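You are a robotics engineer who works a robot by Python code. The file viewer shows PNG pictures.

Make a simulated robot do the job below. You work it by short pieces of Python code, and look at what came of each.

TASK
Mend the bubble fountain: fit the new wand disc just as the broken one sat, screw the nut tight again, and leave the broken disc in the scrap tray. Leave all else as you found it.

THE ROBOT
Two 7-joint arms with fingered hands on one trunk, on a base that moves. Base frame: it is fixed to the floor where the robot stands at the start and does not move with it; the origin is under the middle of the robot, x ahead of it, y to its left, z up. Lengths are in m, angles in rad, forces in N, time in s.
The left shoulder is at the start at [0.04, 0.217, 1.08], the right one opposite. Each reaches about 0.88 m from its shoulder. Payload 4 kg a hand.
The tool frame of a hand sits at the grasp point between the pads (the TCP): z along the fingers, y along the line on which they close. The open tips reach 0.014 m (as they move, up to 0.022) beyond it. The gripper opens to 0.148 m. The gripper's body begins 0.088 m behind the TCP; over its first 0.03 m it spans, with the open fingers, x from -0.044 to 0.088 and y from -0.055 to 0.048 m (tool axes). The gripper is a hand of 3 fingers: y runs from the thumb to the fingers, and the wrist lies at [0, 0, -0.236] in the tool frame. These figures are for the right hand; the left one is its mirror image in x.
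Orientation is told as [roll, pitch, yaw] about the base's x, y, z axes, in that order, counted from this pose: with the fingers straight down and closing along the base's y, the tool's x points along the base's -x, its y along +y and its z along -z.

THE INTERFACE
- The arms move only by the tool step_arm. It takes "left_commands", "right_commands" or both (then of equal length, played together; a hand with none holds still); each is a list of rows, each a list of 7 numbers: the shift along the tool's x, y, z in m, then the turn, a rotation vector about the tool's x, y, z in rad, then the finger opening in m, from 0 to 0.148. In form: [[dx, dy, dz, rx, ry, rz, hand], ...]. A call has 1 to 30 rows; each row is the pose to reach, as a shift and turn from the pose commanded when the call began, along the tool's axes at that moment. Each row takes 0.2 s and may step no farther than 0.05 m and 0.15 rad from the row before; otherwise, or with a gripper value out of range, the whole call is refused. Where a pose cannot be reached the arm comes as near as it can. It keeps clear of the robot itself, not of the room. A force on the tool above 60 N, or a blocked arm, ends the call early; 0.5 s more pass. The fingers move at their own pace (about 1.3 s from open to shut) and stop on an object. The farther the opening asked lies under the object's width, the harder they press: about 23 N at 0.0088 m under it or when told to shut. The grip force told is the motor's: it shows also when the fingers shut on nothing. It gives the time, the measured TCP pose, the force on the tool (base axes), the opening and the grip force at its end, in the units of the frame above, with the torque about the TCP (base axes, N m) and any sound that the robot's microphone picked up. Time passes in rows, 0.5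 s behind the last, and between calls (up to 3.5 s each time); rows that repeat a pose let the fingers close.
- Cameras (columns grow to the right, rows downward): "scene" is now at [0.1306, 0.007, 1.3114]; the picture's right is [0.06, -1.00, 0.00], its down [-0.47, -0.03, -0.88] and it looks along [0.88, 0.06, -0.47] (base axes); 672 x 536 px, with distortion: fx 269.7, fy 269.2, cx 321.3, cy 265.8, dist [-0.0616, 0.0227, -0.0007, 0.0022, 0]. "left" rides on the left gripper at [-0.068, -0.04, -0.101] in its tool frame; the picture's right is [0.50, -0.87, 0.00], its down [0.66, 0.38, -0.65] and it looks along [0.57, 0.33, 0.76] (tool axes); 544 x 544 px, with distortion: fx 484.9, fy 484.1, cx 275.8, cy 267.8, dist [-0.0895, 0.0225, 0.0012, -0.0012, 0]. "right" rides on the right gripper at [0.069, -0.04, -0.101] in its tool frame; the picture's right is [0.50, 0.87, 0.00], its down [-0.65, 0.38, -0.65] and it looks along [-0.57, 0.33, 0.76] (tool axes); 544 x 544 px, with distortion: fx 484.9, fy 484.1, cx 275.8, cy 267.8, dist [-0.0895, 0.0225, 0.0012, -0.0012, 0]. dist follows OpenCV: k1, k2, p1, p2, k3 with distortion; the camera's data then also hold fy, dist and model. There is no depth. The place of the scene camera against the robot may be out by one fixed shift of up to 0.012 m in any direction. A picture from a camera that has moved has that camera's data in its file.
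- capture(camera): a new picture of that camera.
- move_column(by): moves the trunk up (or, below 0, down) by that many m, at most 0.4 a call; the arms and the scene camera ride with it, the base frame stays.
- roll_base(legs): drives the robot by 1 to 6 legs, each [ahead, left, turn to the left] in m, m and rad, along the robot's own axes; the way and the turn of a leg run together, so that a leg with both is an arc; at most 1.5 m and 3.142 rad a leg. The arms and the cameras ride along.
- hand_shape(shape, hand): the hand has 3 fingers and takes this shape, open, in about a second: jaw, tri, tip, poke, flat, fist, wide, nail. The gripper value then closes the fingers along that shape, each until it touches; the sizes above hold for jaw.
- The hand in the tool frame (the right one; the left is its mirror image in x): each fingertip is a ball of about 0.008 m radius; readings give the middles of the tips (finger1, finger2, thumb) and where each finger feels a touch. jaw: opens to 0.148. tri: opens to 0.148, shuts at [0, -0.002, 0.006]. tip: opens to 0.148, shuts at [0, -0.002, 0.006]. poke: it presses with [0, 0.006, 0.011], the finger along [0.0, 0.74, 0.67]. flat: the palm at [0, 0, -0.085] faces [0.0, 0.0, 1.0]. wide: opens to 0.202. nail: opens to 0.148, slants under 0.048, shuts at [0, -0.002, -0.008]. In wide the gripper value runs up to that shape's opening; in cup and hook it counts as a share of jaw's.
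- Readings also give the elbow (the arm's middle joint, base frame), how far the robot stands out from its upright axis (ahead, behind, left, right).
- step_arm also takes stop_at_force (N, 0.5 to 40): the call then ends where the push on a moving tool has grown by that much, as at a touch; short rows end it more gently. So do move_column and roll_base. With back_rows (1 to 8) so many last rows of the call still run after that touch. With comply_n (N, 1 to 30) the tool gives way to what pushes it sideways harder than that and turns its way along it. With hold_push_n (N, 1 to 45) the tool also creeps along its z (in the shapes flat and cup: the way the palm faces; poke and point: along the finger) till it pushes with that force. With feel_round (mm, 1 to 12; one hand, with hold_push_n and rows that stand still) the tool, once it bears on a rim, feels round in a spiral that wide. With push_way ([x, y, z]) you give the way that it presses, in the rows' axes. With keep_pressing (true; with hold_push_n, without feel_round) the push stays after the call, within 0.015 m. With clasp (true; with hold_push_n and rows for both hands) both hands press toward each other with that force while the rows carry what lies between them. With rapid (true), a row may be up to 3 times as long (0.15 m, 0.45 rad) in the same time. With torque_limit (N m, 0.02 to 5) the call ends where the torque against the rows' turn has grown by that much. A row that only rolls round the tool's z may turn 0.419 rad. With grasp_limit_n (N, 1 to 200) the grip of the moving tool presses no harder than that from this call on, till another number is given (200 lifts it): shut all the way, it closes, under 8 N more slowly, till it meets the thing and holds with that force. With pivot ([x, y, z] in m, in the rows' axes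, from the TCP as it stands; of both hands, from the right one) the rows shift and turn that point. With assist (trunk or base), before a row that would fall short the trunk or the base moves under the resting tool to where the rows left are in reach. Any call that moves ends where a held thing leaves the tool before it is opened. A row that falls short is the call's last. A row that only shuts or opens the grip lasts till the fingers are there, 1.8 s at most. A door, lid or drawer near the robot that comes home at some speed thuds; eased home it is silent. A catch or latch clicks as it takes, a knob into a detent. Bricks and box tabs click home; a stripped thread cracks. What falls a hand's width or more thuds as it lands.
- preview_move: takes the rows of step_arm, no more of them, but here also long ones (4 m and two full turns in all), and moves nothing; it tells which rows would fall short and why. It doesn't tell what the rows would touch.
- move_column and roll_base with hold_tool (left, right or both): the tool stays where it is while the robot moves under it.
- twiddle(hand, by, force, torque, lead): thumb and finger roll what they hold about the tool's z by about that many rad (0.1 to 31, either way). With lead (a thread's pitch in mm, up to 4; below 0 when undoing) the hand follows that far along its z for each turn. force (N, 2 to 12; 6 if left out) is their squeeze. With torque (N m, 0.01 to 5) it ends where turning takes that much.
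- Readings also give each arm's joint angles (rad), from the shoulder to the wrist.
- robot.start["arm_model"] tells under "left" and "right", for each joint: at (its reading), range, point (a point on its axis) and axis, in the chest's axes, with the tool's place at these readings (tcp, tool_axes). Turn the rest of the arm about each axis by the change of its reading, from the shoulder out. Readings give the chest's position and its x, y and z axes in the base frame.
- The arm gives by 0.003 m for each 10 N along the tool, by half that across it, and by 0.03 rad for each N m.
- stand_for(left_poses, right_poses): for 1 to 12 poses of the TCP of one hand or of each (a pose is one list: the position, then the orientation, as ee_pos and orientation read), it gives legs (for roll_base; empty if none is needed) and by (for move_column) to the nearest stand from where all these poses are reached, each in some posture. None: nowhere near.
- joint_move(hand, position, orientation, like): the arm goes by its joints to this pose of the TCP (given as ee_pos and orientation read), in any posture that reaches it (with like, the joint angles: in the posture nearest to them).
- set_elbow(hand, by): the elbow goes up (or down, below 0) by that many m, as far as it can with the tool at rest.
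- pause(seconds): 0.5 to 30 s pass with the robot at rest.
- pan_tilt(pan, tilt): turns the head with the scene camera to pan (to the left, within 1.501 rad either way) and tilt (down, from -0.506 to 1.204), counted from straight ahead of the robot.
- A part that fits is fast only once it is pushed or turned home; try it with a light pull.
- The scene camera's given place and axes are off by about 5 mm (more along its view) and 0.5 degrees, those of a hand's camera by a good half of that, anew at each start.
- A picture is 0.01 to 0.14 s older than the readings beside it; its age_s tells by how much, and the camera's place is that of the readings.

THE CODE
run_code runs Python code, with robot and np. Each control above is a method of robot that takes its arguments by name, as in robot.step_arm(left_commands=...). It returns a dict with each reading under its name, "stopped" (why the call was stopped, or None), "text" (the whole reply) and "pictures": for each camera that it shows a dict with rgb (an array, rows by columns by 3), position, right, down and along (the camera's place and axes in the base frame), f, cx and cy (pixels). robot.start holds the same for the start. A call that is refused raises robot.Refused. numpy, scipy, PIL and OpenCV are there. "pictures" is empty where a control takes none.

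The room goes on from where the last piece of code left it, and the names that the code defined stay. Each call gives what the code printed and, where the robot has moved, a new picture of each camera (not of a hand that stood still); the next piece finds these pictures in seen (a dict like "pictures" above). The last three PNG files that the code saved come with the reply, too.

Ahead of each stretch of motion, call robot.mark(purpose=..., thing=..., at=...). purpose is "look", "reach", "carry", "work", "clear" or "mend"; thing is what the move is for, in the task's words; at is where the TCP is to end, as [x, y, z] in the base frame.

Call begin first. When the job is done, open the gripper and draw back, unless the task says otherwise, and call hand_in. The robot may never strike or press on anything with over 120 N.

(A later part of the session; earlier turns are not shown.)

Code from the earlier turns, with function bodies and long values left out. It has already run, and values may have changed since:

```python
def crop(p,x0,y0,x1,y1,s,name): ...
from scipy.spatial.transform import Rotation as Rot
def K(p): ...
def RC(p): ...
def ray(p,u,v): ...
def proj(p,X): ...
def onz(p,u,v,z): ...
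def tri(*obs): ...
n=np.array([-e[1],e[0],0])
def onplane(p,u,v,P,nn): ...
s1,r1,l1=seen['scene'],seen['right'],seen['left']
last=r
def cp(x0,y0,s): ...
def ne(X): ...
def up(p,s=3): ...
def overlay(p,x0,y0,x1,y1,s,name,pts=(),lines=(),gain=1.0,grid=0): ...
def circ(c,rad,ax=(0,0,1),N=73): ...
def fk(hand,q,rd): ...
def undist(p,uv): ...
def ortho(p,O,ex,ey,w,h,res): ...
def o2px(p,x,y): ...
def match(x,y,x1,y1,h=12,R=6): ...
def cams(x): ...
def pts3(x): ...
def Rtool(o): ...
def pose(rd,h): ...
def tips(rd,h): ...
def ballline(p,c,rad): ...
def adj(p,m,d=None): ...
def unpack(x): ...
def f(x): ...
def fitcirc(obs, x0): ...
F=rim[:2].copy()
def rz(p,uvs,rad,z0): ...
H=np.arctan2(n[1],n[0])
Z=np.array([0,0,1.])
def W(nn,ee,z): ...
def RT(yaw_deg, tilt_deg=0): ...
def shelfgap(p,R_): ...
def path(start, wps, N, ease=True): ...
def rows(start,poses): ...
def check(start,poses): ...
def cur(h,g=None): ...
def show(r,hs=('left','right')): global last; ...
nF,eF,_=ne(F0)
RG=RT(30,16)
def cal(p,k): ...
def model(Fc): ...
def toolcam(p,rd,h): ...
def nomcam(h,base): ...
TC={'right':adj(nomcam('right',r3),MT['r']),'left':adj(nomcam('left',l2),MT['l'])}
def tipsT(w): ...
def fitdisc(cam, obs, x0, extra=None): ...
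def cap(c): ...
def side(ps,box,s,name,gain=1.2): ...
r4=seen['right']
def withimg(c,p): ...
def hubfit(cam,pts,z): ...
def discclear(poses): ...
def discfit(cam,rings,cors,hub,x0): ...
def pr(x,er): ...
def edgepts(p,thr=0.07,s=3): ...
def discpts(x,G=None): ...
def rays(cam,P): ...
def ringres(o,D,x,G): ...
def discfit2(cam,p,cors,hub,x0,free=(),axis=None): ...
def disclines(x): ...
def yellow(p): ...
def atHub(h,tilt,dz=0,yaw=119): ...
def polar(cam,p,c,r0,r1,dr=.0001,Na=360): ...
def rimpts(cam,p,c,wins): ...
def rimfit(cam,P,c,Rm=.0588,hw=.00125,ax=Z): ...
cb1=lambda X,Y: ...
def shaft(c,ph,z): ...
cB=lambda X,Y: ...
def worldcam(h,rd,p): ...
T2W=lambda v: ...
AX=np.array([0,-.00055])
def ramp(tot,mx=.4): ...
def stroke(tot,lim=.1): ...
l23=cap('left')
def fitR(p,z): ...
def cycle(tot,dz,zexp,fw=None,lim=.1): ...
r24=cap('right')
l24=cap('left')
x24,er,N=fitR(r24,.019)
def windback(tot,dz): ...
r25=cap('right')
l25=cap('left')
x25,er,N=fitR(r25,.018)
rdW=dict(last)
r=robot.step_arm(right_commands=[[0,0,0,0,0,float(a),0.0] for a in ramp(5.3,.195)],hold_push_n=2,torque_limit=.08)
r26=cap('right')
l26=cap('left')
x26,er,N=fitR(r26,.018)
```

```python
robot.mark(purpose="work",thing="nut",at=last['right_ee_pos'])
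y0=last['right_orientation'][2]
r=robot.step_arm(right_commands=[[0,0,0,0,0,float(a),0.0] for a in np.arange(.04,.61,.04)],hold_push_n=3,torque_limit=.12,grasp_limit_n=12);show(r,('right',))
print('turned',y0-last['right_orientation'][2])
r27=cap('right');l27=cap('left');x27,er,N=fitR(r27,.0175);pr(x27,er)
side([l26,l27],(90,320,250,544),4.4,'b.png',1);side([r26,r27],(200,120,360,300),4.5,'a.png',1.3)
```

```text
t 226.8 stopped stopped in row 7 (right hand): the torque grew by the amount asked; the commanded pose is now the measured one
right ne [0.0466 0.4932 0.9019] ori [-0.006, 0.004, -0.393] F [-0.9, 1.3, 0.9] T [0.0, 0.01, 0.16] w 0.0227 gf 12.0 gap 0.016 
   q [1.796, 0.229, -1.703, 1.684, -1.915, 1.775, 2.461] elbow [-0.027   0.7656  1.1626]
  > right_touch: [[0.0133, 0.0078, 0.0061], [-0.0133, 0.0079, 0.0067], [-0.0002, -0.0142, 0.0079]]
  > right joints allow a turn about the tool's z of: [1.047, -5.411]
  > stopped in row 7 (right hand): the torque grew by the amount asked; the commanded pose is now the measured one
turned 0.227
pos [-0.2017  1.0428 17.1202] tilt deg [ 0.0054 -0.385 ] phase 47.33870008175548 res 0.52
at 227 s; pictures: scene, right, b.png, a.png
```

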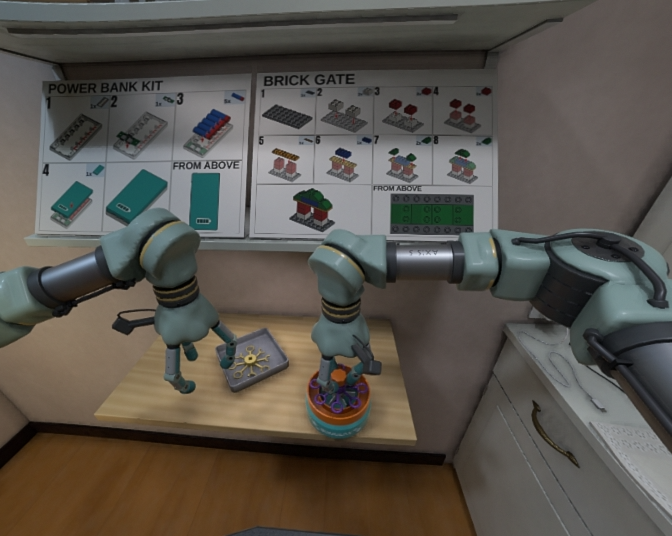

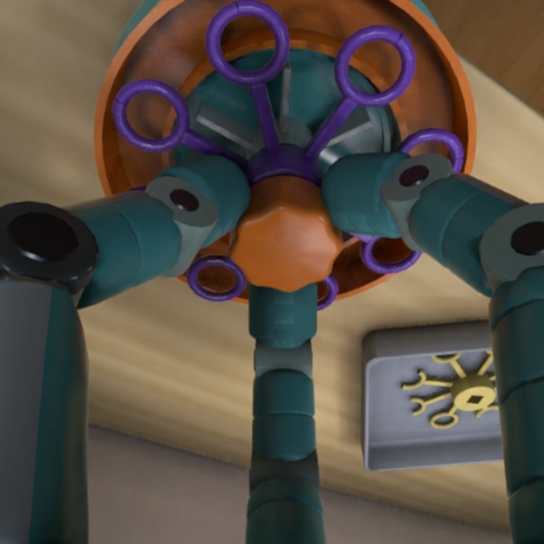

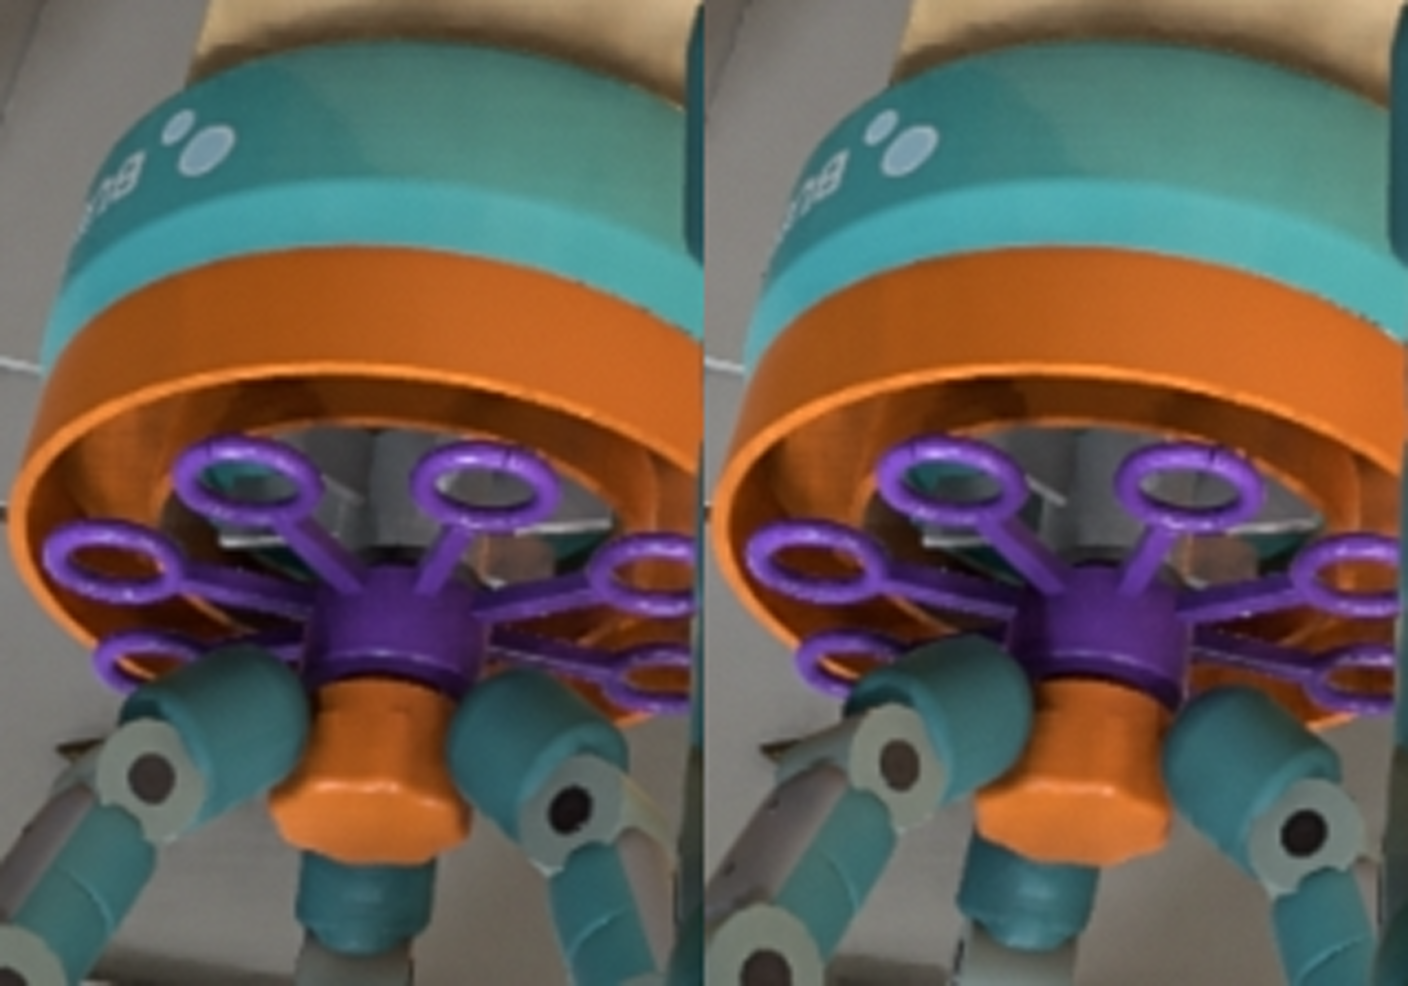

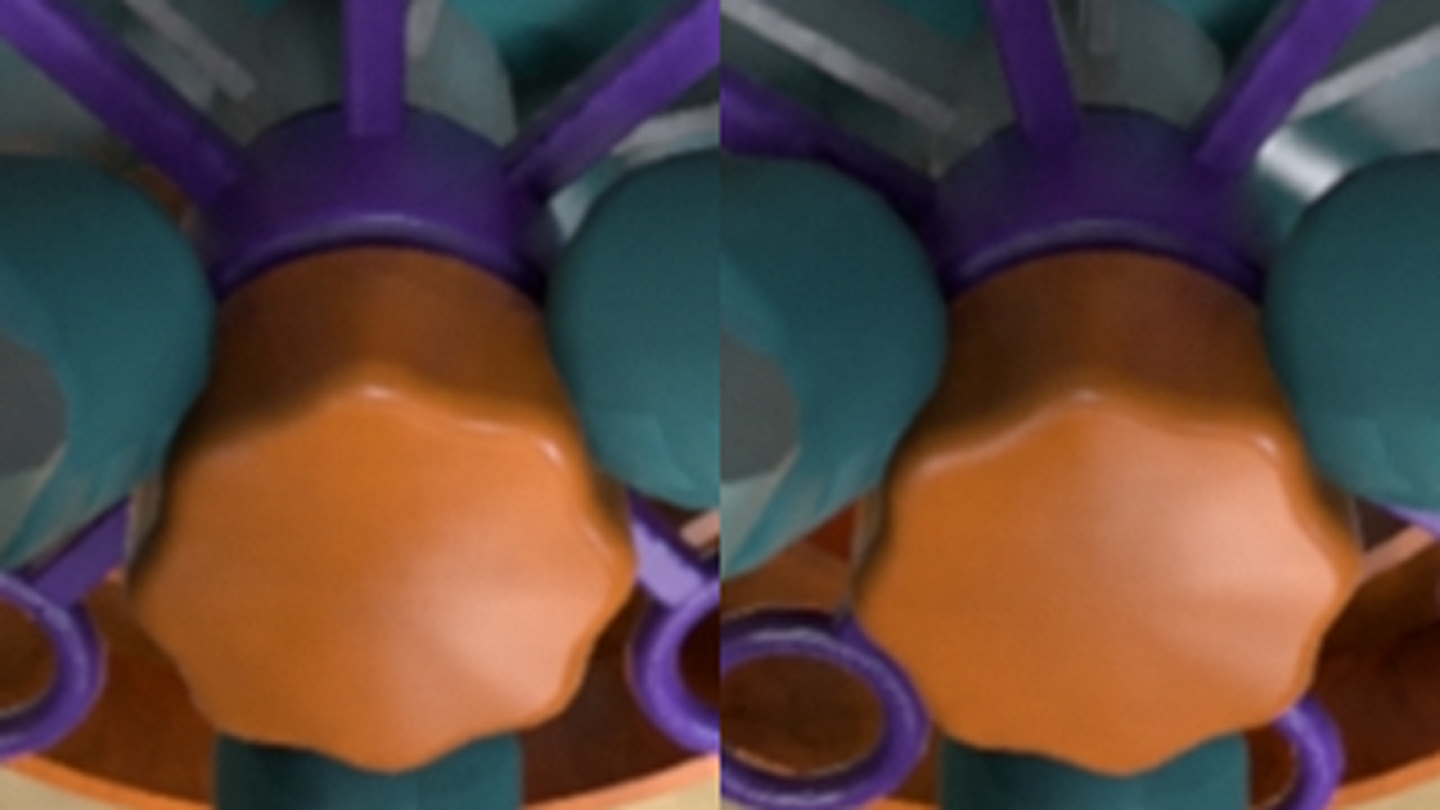

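```python
robot.mark(purpose="work",thing="nut",at=last['right_ee_pos'])
y0=last['right_orientation'][2]
r=robot.step_arm(right_commands=[[0,0,0,0,0,float(a),0.0] for a in np.arange(.02,.17,.02)],torque_limit=.07);show(r,('right',))
print('turned',y0-last['right_orientation'][2])
r28=cap('right');l28=cap('left');x28,er,N=fitR(r28,.0175);pr(x28,er)
side([l27,l28],(90,320,250,544),4.4,'b.png',1);side([r27,r28],(200,120,360,300),4.5,'a.png',1.3)
```

```text
t 229.0 stopped None
right ne [0.0468 0.4935 0.9018] ori [-0.005, 0.0, -0.548] F [-0.3, 0.7, 1.4] T [0.05, 0.01, 0.16] w 0.0237 gf 12.1 gap 0.016 
   q [1.787, 0.229, -1.691, 1.684, -1.93, 1.791, 2.611] elbow [-0.0236  0.764   1.1588]
  > right_touch: [[0.0134, 0.0084, 0.0061], [-0.0125, 0.0082, 0.0067], [-0.0002, -0.0137, 0.0059]]
  > right joints allow a turn about the tool's z of: [0.873, -5.585]
turned 0.15500000000000003
pos [-0.1864  1.2232 17.1131] tilt deg [-0.1368 -0.2004] phase 39.3834229852619 res 0.54
at 229 s; pictures: scene, right, b.png, a.png
```

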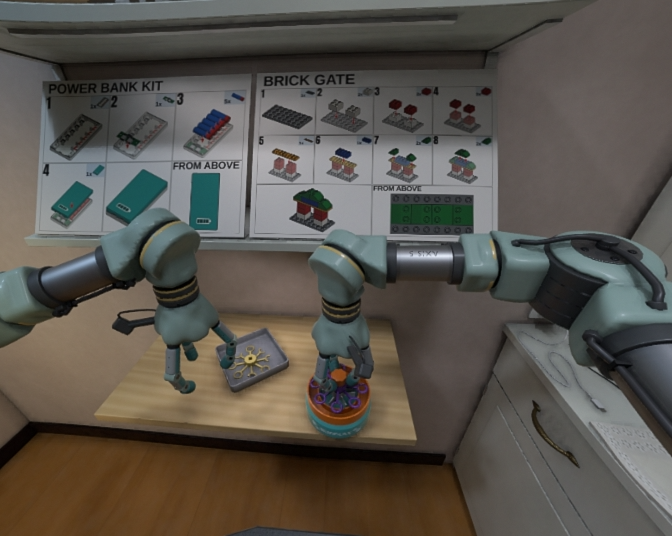

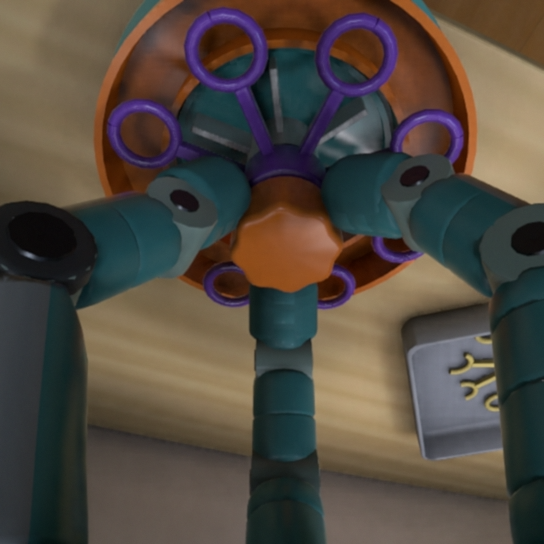

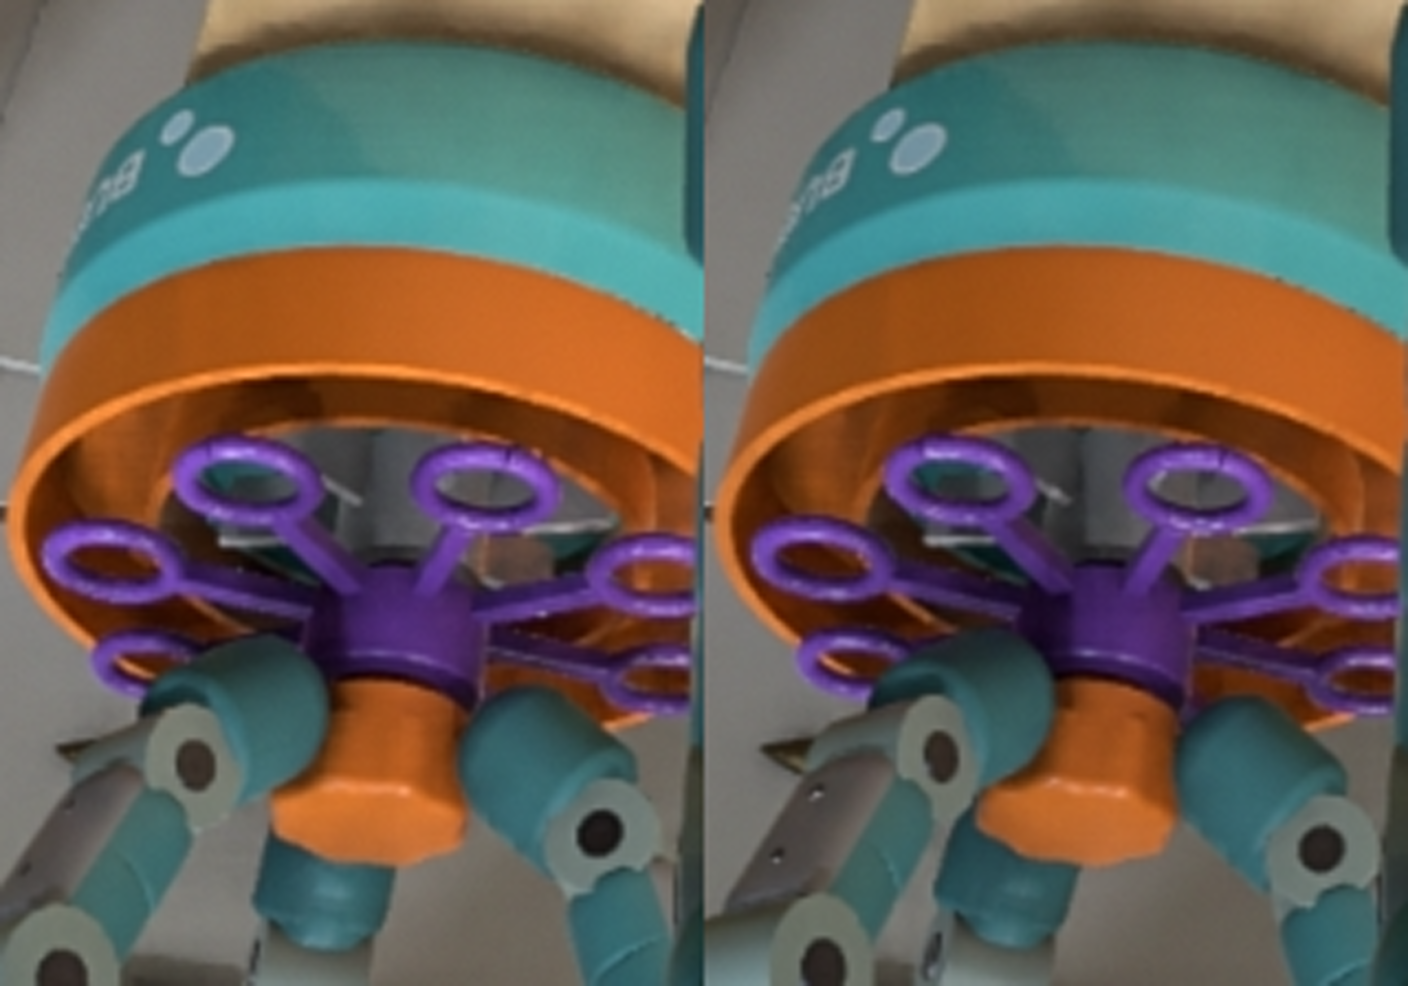

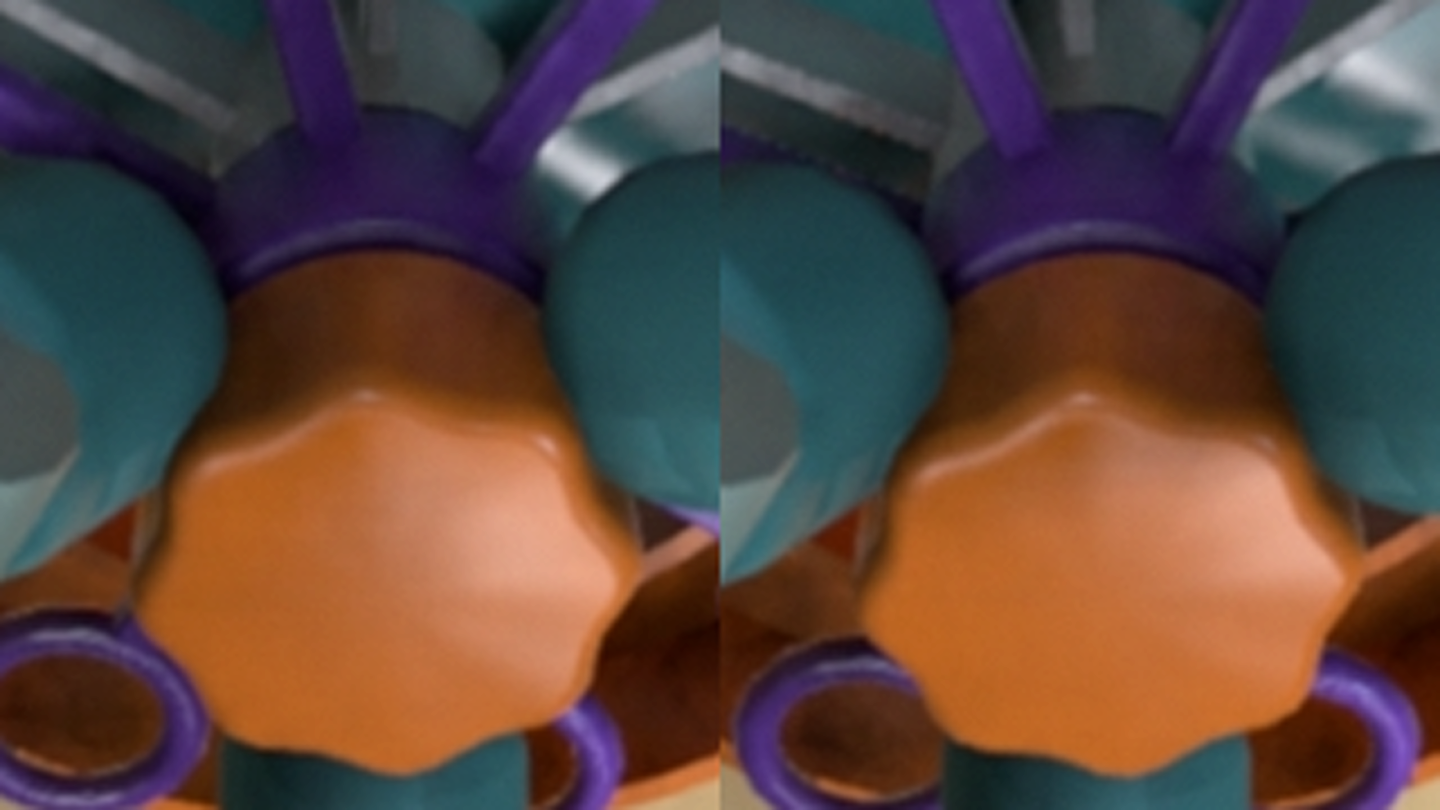

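```python
robot.mark(purpose="work",thing="nut",at=last['right_ee_pos'])
y0=last['right_orientation'][2]
r=robot.step_arm(right_commands=[[0,0,0,0,0,float(a),0.0] for a in np.r_[0,0,np.arange(.025,.36,.025)]],hold_push_n=7,torque_limit=.07,grasp_limit_n=15);show(r,('right',))
print('turned',y0-last['right_orientation'][2])
r29=cap('right');l29=cap('left');x29,er,N=fitR(r29,.017);pr(x29,er)
side([l28,l29],(90,320,250,544),4.4,'b.png',1);side([r28,r29],(200,120,360,300),4.5,'a.png',1.3)
```

```text
t 234.8 stopped stopped in row 16 (right hand): the torque grew by the amount asked; the commanded pose is now the measured one
right ne [0.0466 0.4931 0.9015] ori [-0.008, -0.005, -0.879] F [-1.5, 1.1, 1.8] T [-0.02, 0.01, 0.21] w 0.0239 gf 15.2 gap 0.017 
   q [1.765, 0.23, -1.662, 1.686, -1.967, 1.826, 2.934] elbow [-0.0229  0.7667  1.1535]
  > right_touch: [[0.0127, 0.0081, 0.0053], [-0.0141, 0.0068, 0.0063], [-0.0003, -0.0133, 0.0067]]
  > right joints allow a turn about the tool's z of: [0.524, -5.934]
  > stopped in row 16 (right hand): the torque grew by the amount asked; the commanded pose is now the measured one
turned 0.33099999999999996
pos [-0.3067  1.0541 16.7619] tilt deg [-0.2273  0.2068] phase 20.58517160261419 res 0.45
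at 235 s; pictures: scene, right, b.png, a.png
```

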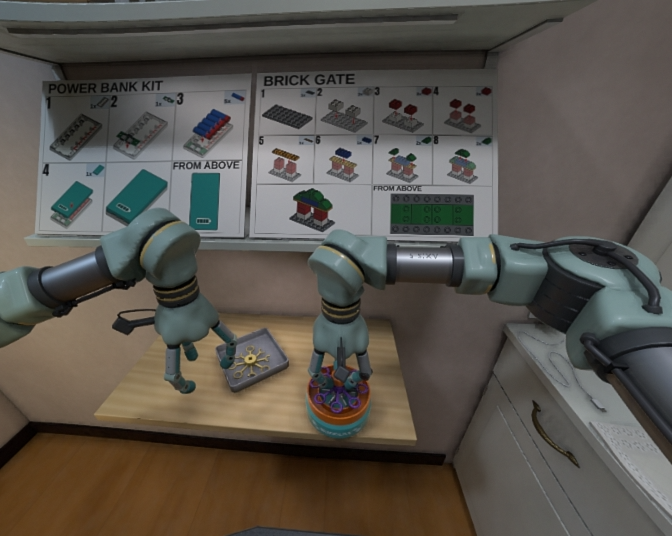

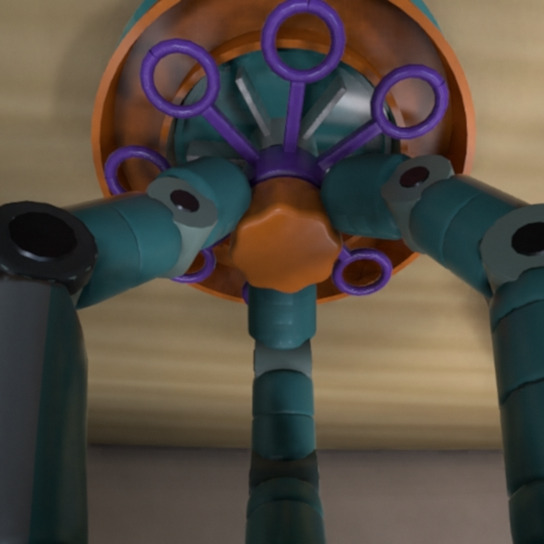

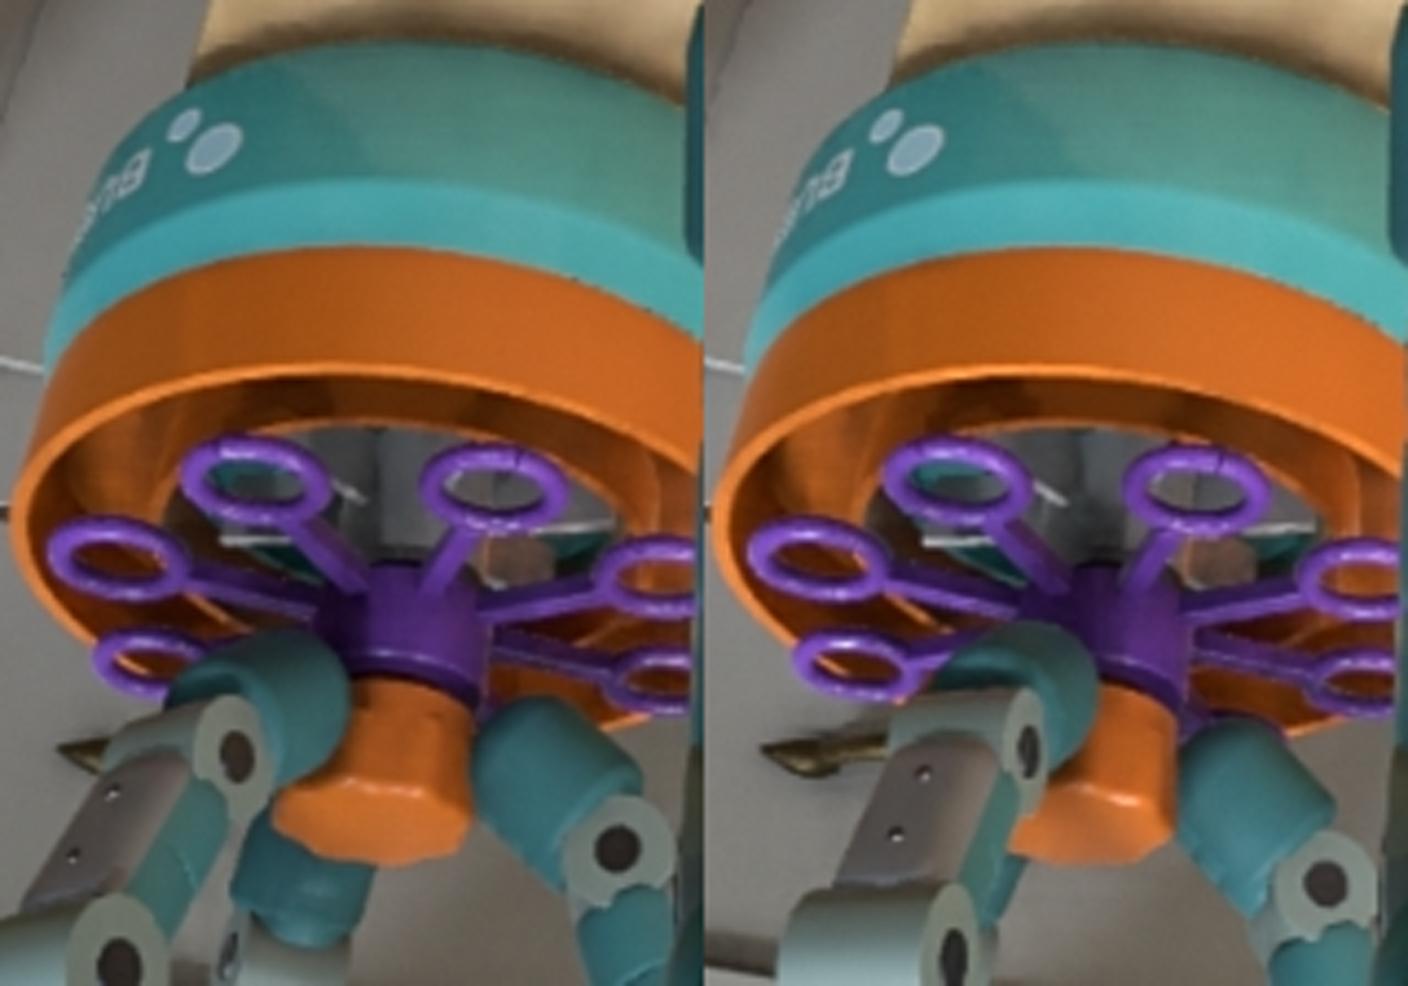

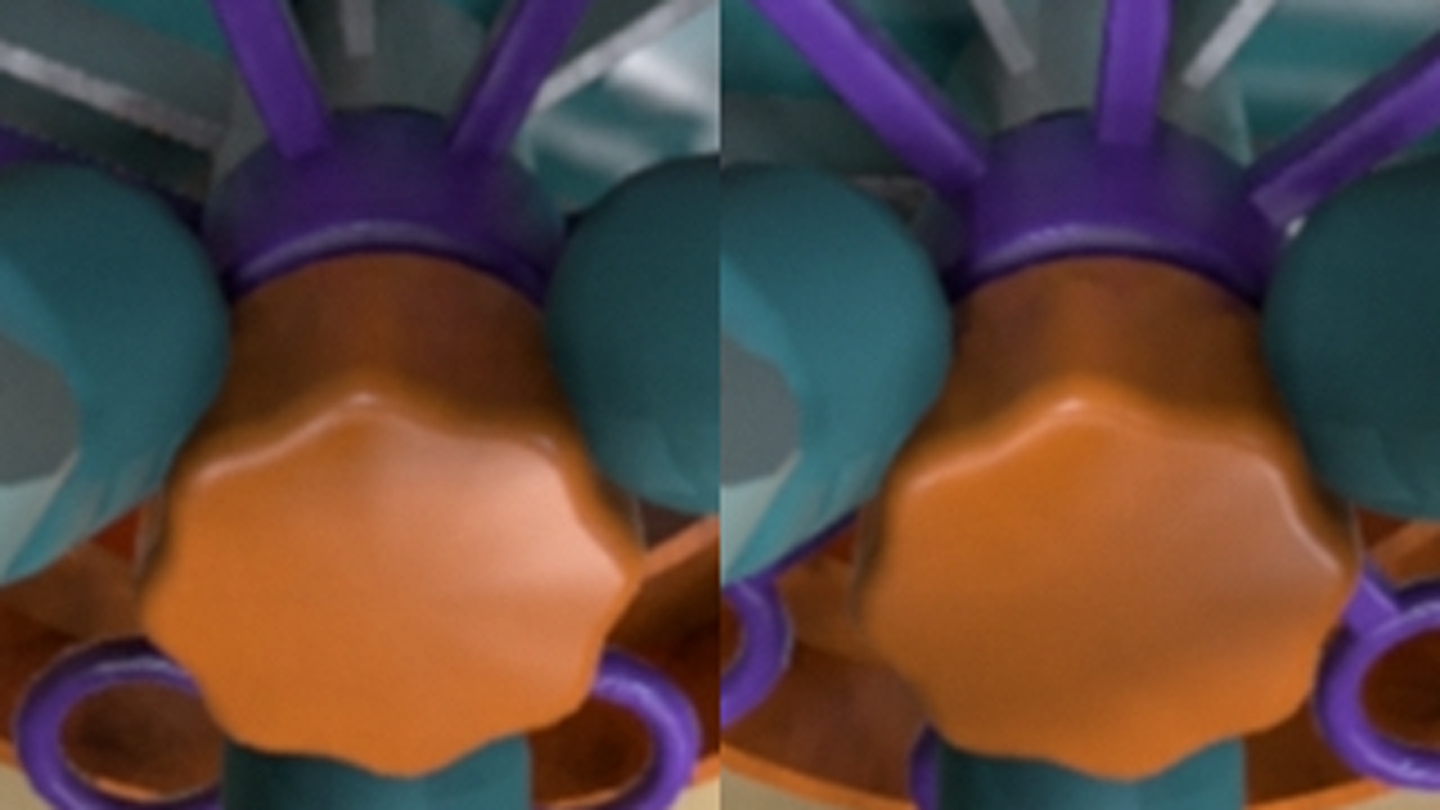

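```python
p0,Rr=pose(last,'right')
stud=np.mean([pose(x,'right')[0] for x in(last,rdW)],0)+Rr@np.r_[x29[:2]-AX,0]*0.5
Fn=np.r_[stud[:2],0]-n*.001;nN,eN,_=ne(Fn);print(nN,eN)
tgt=W(nN-.008,eN,0.848)
robot.mark(purpose="reach",thing="bubble fountain",at=list(map(float,tgt)))
sR=cur('right',.04);yaw0=np.degrees(last['right_orientation'][2]-H)
pR=[(p0,Rr,.04)]
pR+=path(pR[0],[(W(nN-.001,eN,.906),RT(yaw0+30,2),.148,.42),(W(nN-.005,eN,.885),RT(26,10),.148,.7),(tgt,RG,.148,1)],13)
pR=[(p,R_,.04 if i==0 else .148) for i,(p,R_,g) in enumerate(pR)]+[(tgt,RG,.134),(tgt,RG,.112)]
print(check(sR,pR))
for i,(p,R_,g) in enumerate(pR[:-2]):
    T_=p+tipsT(min(.15,.04+i*.02))@R_.T;print([(round(float(np.linalg.norm(t[:2]-Fn[:2])),3),round(float(t[2]),3)) for t in T_])
print(robot.preview_move(right_commands=rows(sR,pR))['text'])
```

```text
0.046383085886440766 0.4923713141891945
step 0.009 turn 0.182 shelf gap 0.017 (end 0.094)
[(0.026, 0.895), (0.027, 0.896), (0.028, 0.896)]
[(0.036, 0.897), (0.037, 0.897), (0.038, 0.897)]
[(0.046, 0.898), (0.047, 0.898), (0.048, 0.899)]
[(0.057, 0.899), (0.057, 0.9), (0.058, 0.899)]
[(0.067, 0.899), (0.067, 0.901), (0.067, 0.9)]
[(0.077, 0.898), (0.076, 0.902), (0.077, 0.9)]
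[(0.083, 0.896), (0.081, 0.902), (0.082, 0.9)]
[(0.084, 0.887), (0.08, 0.899), (0.081, 0.896)]
[(0.084, 0.873), (0.08, 0.892), (0.081, 0.889)]
[(0.085, 0.861), (0.079, 0.884), (0.08, 0.883)]
[(0.085, 0.849), (0.079, 0.876), (0.079, 0.875)]
[(0.085, 0.838), (0.079, 0.868), (0.079, 0.867)]
[(0.085, 0.828), (0.079, 0.86), (0.079, 0.86)]
[(0.085, 0.82), (0.078, 0.854), (0.078, 0.854)]
every row is in reach
right fingertips at the last pose, as now bent (base frame): [[0.513, -0.204, 0.836], [0.547, -0.199, 0.844], [0.533, -0.23, 0.843]]
at 235 s; pictures: scene
```

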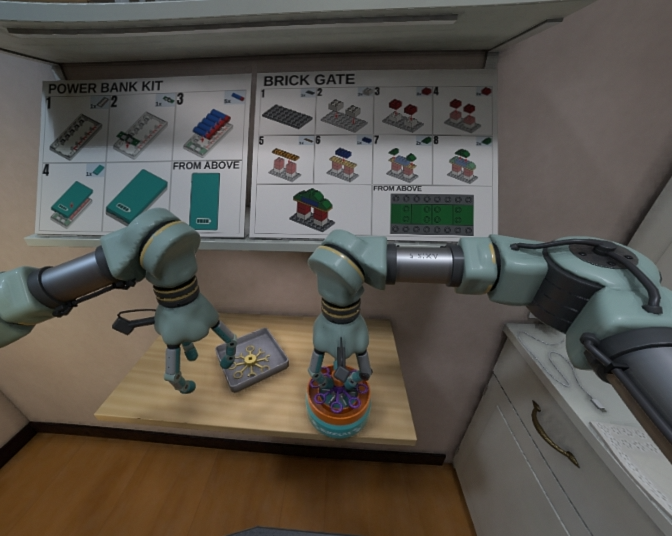

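```python
RG2=RT(28.5,16);tgt=W(nN-.008,eN,0.850)
pR=[(p0,Rr,.04)]
pR+=path(pR[0],[(W(nN-.001,eN,.906),RT(yaw0+28,2),.148,.42),(W(nN-.005,eN,.887),RT(20,10),.148,.7),(tgt,RG2,.148,1)],15)
pR=[(p,R_,.04 if i==0 else .148) for i,(p,R_,g) in enumerate(pR)]+[(tgt,RG2,.134),(tgt,RG2,.112)]
print(check(sR,pR))
robot.mark(purpose="reach",thing="bubble fountain",at=list(map(float,tgt)))
r=robot.step_arm(right_commands=rows(sR,pR),grasp_limit_n=11);show(r,('right',));print(r['right_fingertips'])
l30=cap('left');crop(l30,70,310,270,544,4,'a.png')
```

```text
step 0.008 turn 0.126 shelf gap 0.017 (end 0.093)
t 240.8 stopped None
right ne [0.0388 0.4933 0.848 ] ori [-0.13, -0.243, 0.113] F [0.6, -0.9, 1.0] T [0.03, 0.06, -0.01] w 0.124 gf 11.0 gap 0.092 
   q [1.773, 0.227, -1.833, 1.976, -2.229, 1.604, 2.389] elbow [-0.0229  0.7628  1.1506]
  > left_mean force: [0.16, 0.03, 0.01]
  > right_mean force: [0.58, -0.16, 0.21]
  > right_touch: [[0.0506, 0.0299, 0.0091], [-0.0537, 0.0316, 0.0053], [-0.0008, -0.0656, -0.0074]]
  > right joints allow a turn about the tool's z of: [1.047, -5.585]
[[0.056, 0.0319, 0.0071], [-0.0588, 0.0336, 0.0071], [0.0006, -0.0698, 0.0075]]
at 241 s; pictures: scene, right, a.png
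```

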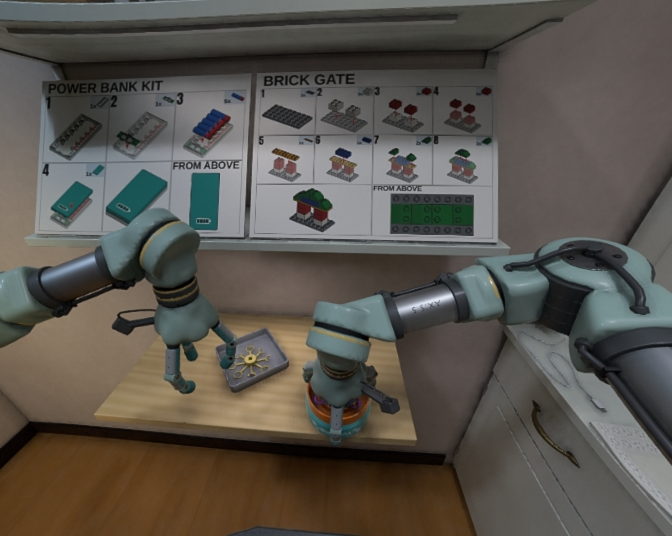

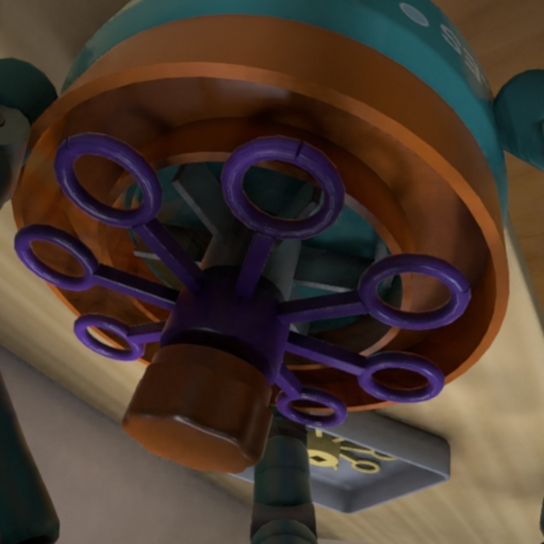

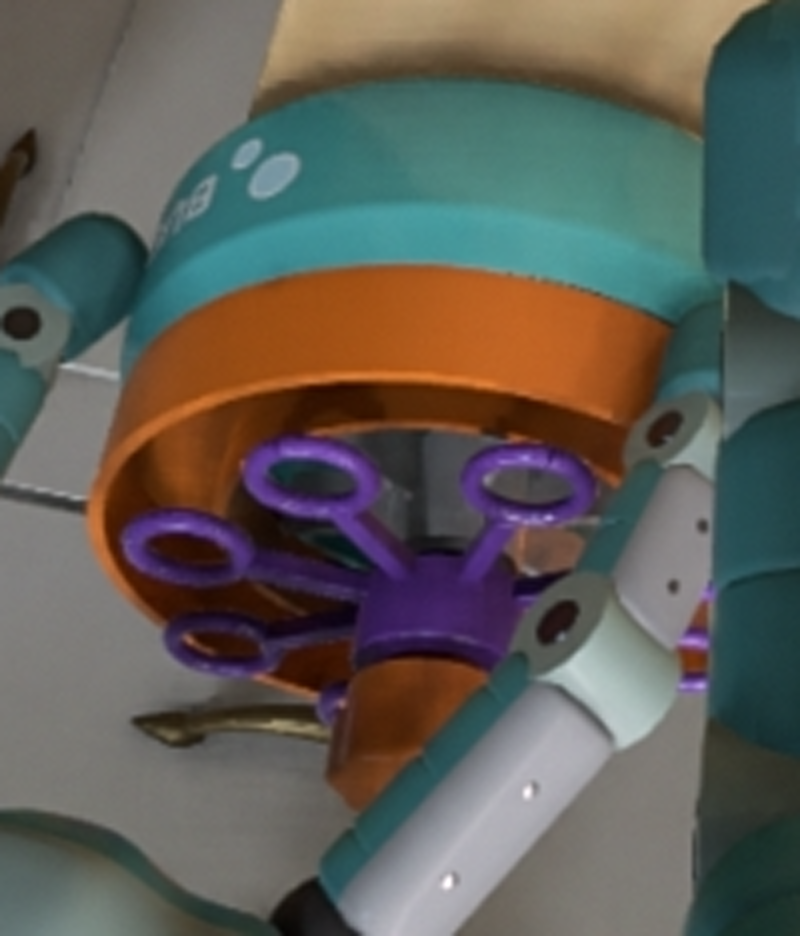

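```python
sR=cur('right',.112);p0,Rr,_=sR
tgt=p0+n*(nF-nN)-Z*.0018;R2=Rot.from_euler('z',np.radians(2.5)).as_matrix()@Rr
robot.mark(purpose="carry",thing="bubble fountain",at=list(map(float,tgt)))
pR=path(sR,[(p0+Z*.004+n*.003,Rr,.112,.18),(tgt+Z*.0058-n*.002,R2,.112,.76),(tgt,R2,.112,1)],11)
print(check(sR,pR))
r=robot.step_arm(right_commands=rows(sR,pR),stop_at_force=15);show(r,('right',))
```

```text
step 0.020 turn 0.013 shelf gap 0.019 (end 0.020)
t 245.2 stopped None
right ne [0.1151 0.4924 0.8517] ori [-0.131, -0.246, 0.165] F [-4.0, 0.4, 5.1] T [0.15, 0.37, 0.03] w 0.1227 gf 10.5 gap 0.019 
   q [1.752, 0.216, -1.834, 1.691, -2.152, 1.527, 2.1] elbow [-0.0223  0.7594  1.1447]
  > right_touch: [[0.0512, 0.0317, 0.0078], [-0.0536, 0.0315, 0.0039], [0.0002, -0.0634, -0.0074]]
  > right joints allow a turn about the tool's z of: [1.396, -5.236]
at 245 s; pictures: scene, right
```

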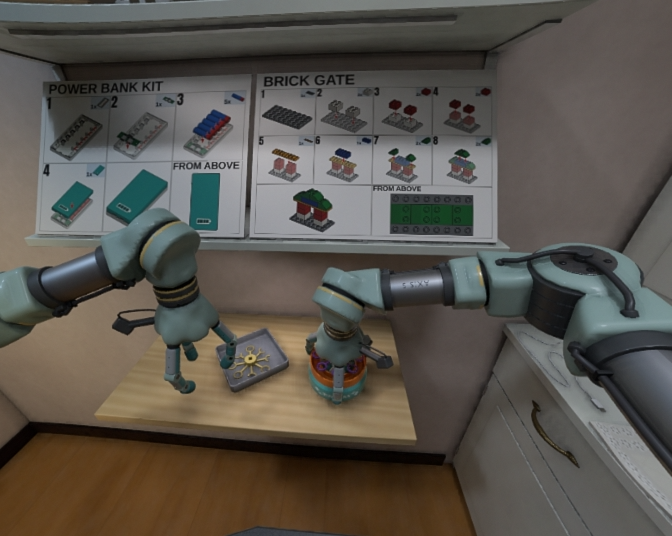

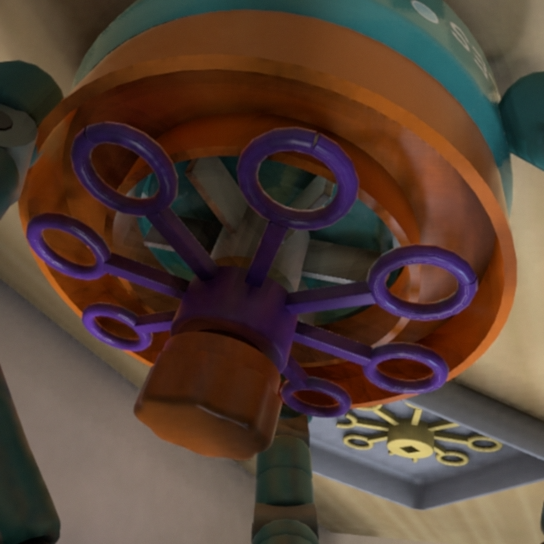

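```python
sR=cur('right',.148);p0,Rr,_=sR;q0=ne(p0)
tR=W(-.04,.63,.96);tL=W(-.045,.24,.945)
robot.mark(purpose="clear",thing="bubble fountain",at=list(map(float,tR)))
r=robot.step_arm(right_commands=[[0,0,0,0,0,0,.148]]);show(r,('right',))
sR=cur('right',.148);p0,Rr,_=sR;q0=ne(p0);sL=cur('left');
pR=path(sR,[(W(q0[0]-.002,q0[1],.885),Rr,.148,.22),(W(q0[0]-.012,q0[1]+.002,.925),Rr,.148,.42),(W(.04,.54,.955),RT(30,8),.148,.72),(tR,RT(30,0),.148,1)],15)
pL=path(sL,[(tL,sL[1],.148)],15)
print(check(sR,pR),check(sL,pL))
Fq=p0+n*.009
print(np.round([min(np.hypot(max(np.linalg.norm(t[:2]-Fq[:2])-.06,0),max(t[2]-.874,0)) for t in p+tipsT(.15)@R_.T)-.008 for p,R_,g in pR],3))
r=robot.step_arm(left_commands=rows(sL,pL),right_commands=rows(sR,pR));show(r)
sE=cap('scene');rE=cap('right')
side([s1,sE],(200,310,400,420),3.6,'a.png',1.1)
```

```text
t 247.8 stopped None
right ne [0.1147 0.4926 0.8522] ori [-0.128, -0.236, 0.165] F [-0.1, -0.5, 0.3] T [-0.01, 0.02, 0.01] w 0.1473 gf 0.0 gap 0.017 
   q [1.756, 0.215, -1.834, 1.686, -2.142, 1.534, 2.089] elbow [-0.0214  0.7594  1.1452]
  > left_mean force: [0.26, -0.06, -0.3]
  > right_mean force: [0.03, 0.12, -1.01]
  > right joints allow a turn about the tool's z of: [1.396, -5.236]
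step 0.027 turn 0.045 shelf gap 0.012 (end 0.117) step 0.006 turn 0.000 shelf gap 0.052 (end 0.116)
[0.01  0.01  0.01  0.015 0.023 0.031 0.044 0.063 0.069 0.073 0.073 0.075 0.082 0.093 0.105]
t 251.5 stopped None
left ne [-0.0453  0.2407  0.9463] ori [-0.003, -0.003, 2.083] F [-0.1, -0.1, -0.6] T [0.02, 0.0, 0.0] w 0.1473 gf 0.1 gap 0.117 
   q [1.58, 0.956, -1.204, 2.227, -2.231, 2.375, 1.311] elbow [-0.1491 -0.0015  1.0976]
right ne [-0.04    0.6314  0.9517] ori [-0.007, -0.013, 0.134] F [-0.3, 0.5, -0.1] T [-0.03, 0.04, -0.02] w 0.1473 gf 0.0 gap 0.117 
   q [1.976, 0.646, -1.693, 2.19, -1.813, 1.796, 2.004] elbow [-0.0921  0.9077  1.1995]
  > left joints allow a turn about the tool's z of: [4.538, -1.92]
  > right joints allow a turn about the tool's z of: [1.047, -4.887]
at 251 s; pictures: scene, right, left, a.png
```

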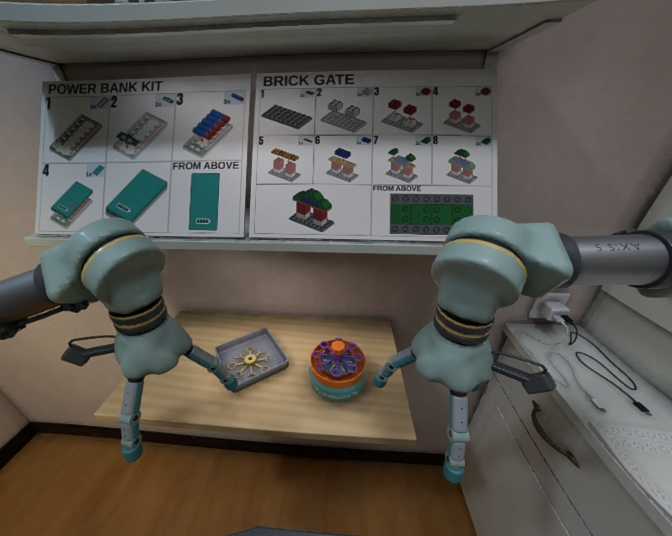

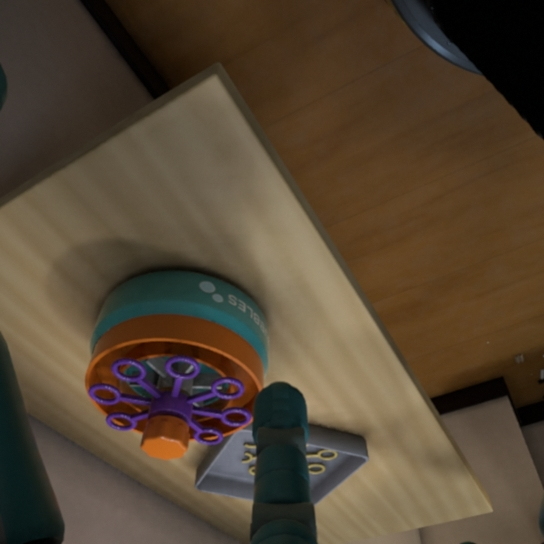

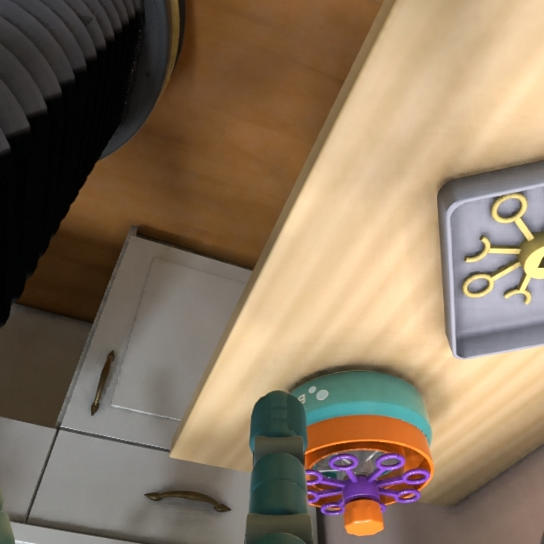

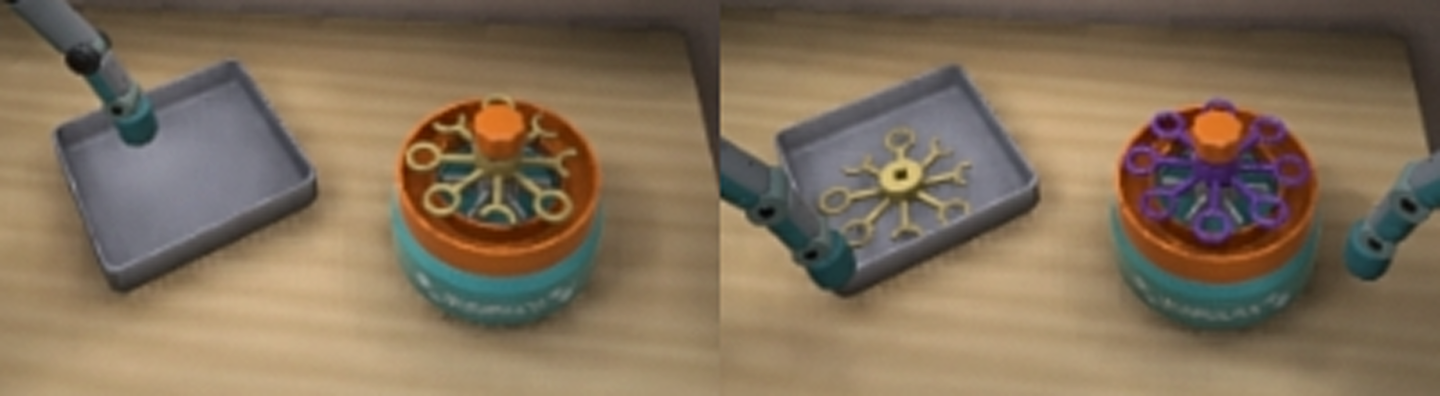

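```python
wr=worldcam('right',last,rE)
overlay(wr,70,255,290,475,5,'a.png',[],model(F),1.4)
```

```text
at 251 s; pictures: a.png
```

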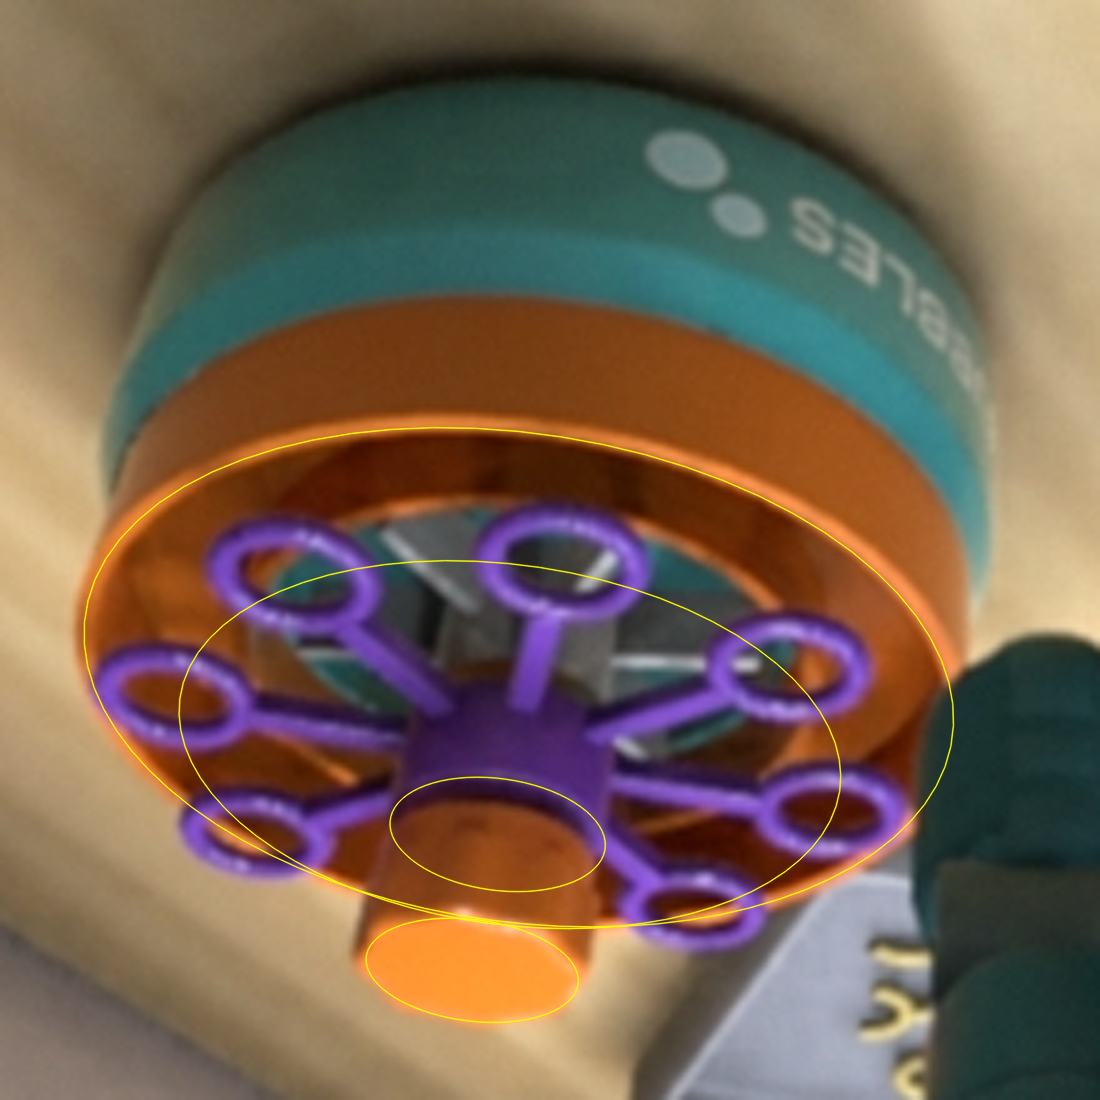

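Request:
hand_in()

```text
Handed in.
```

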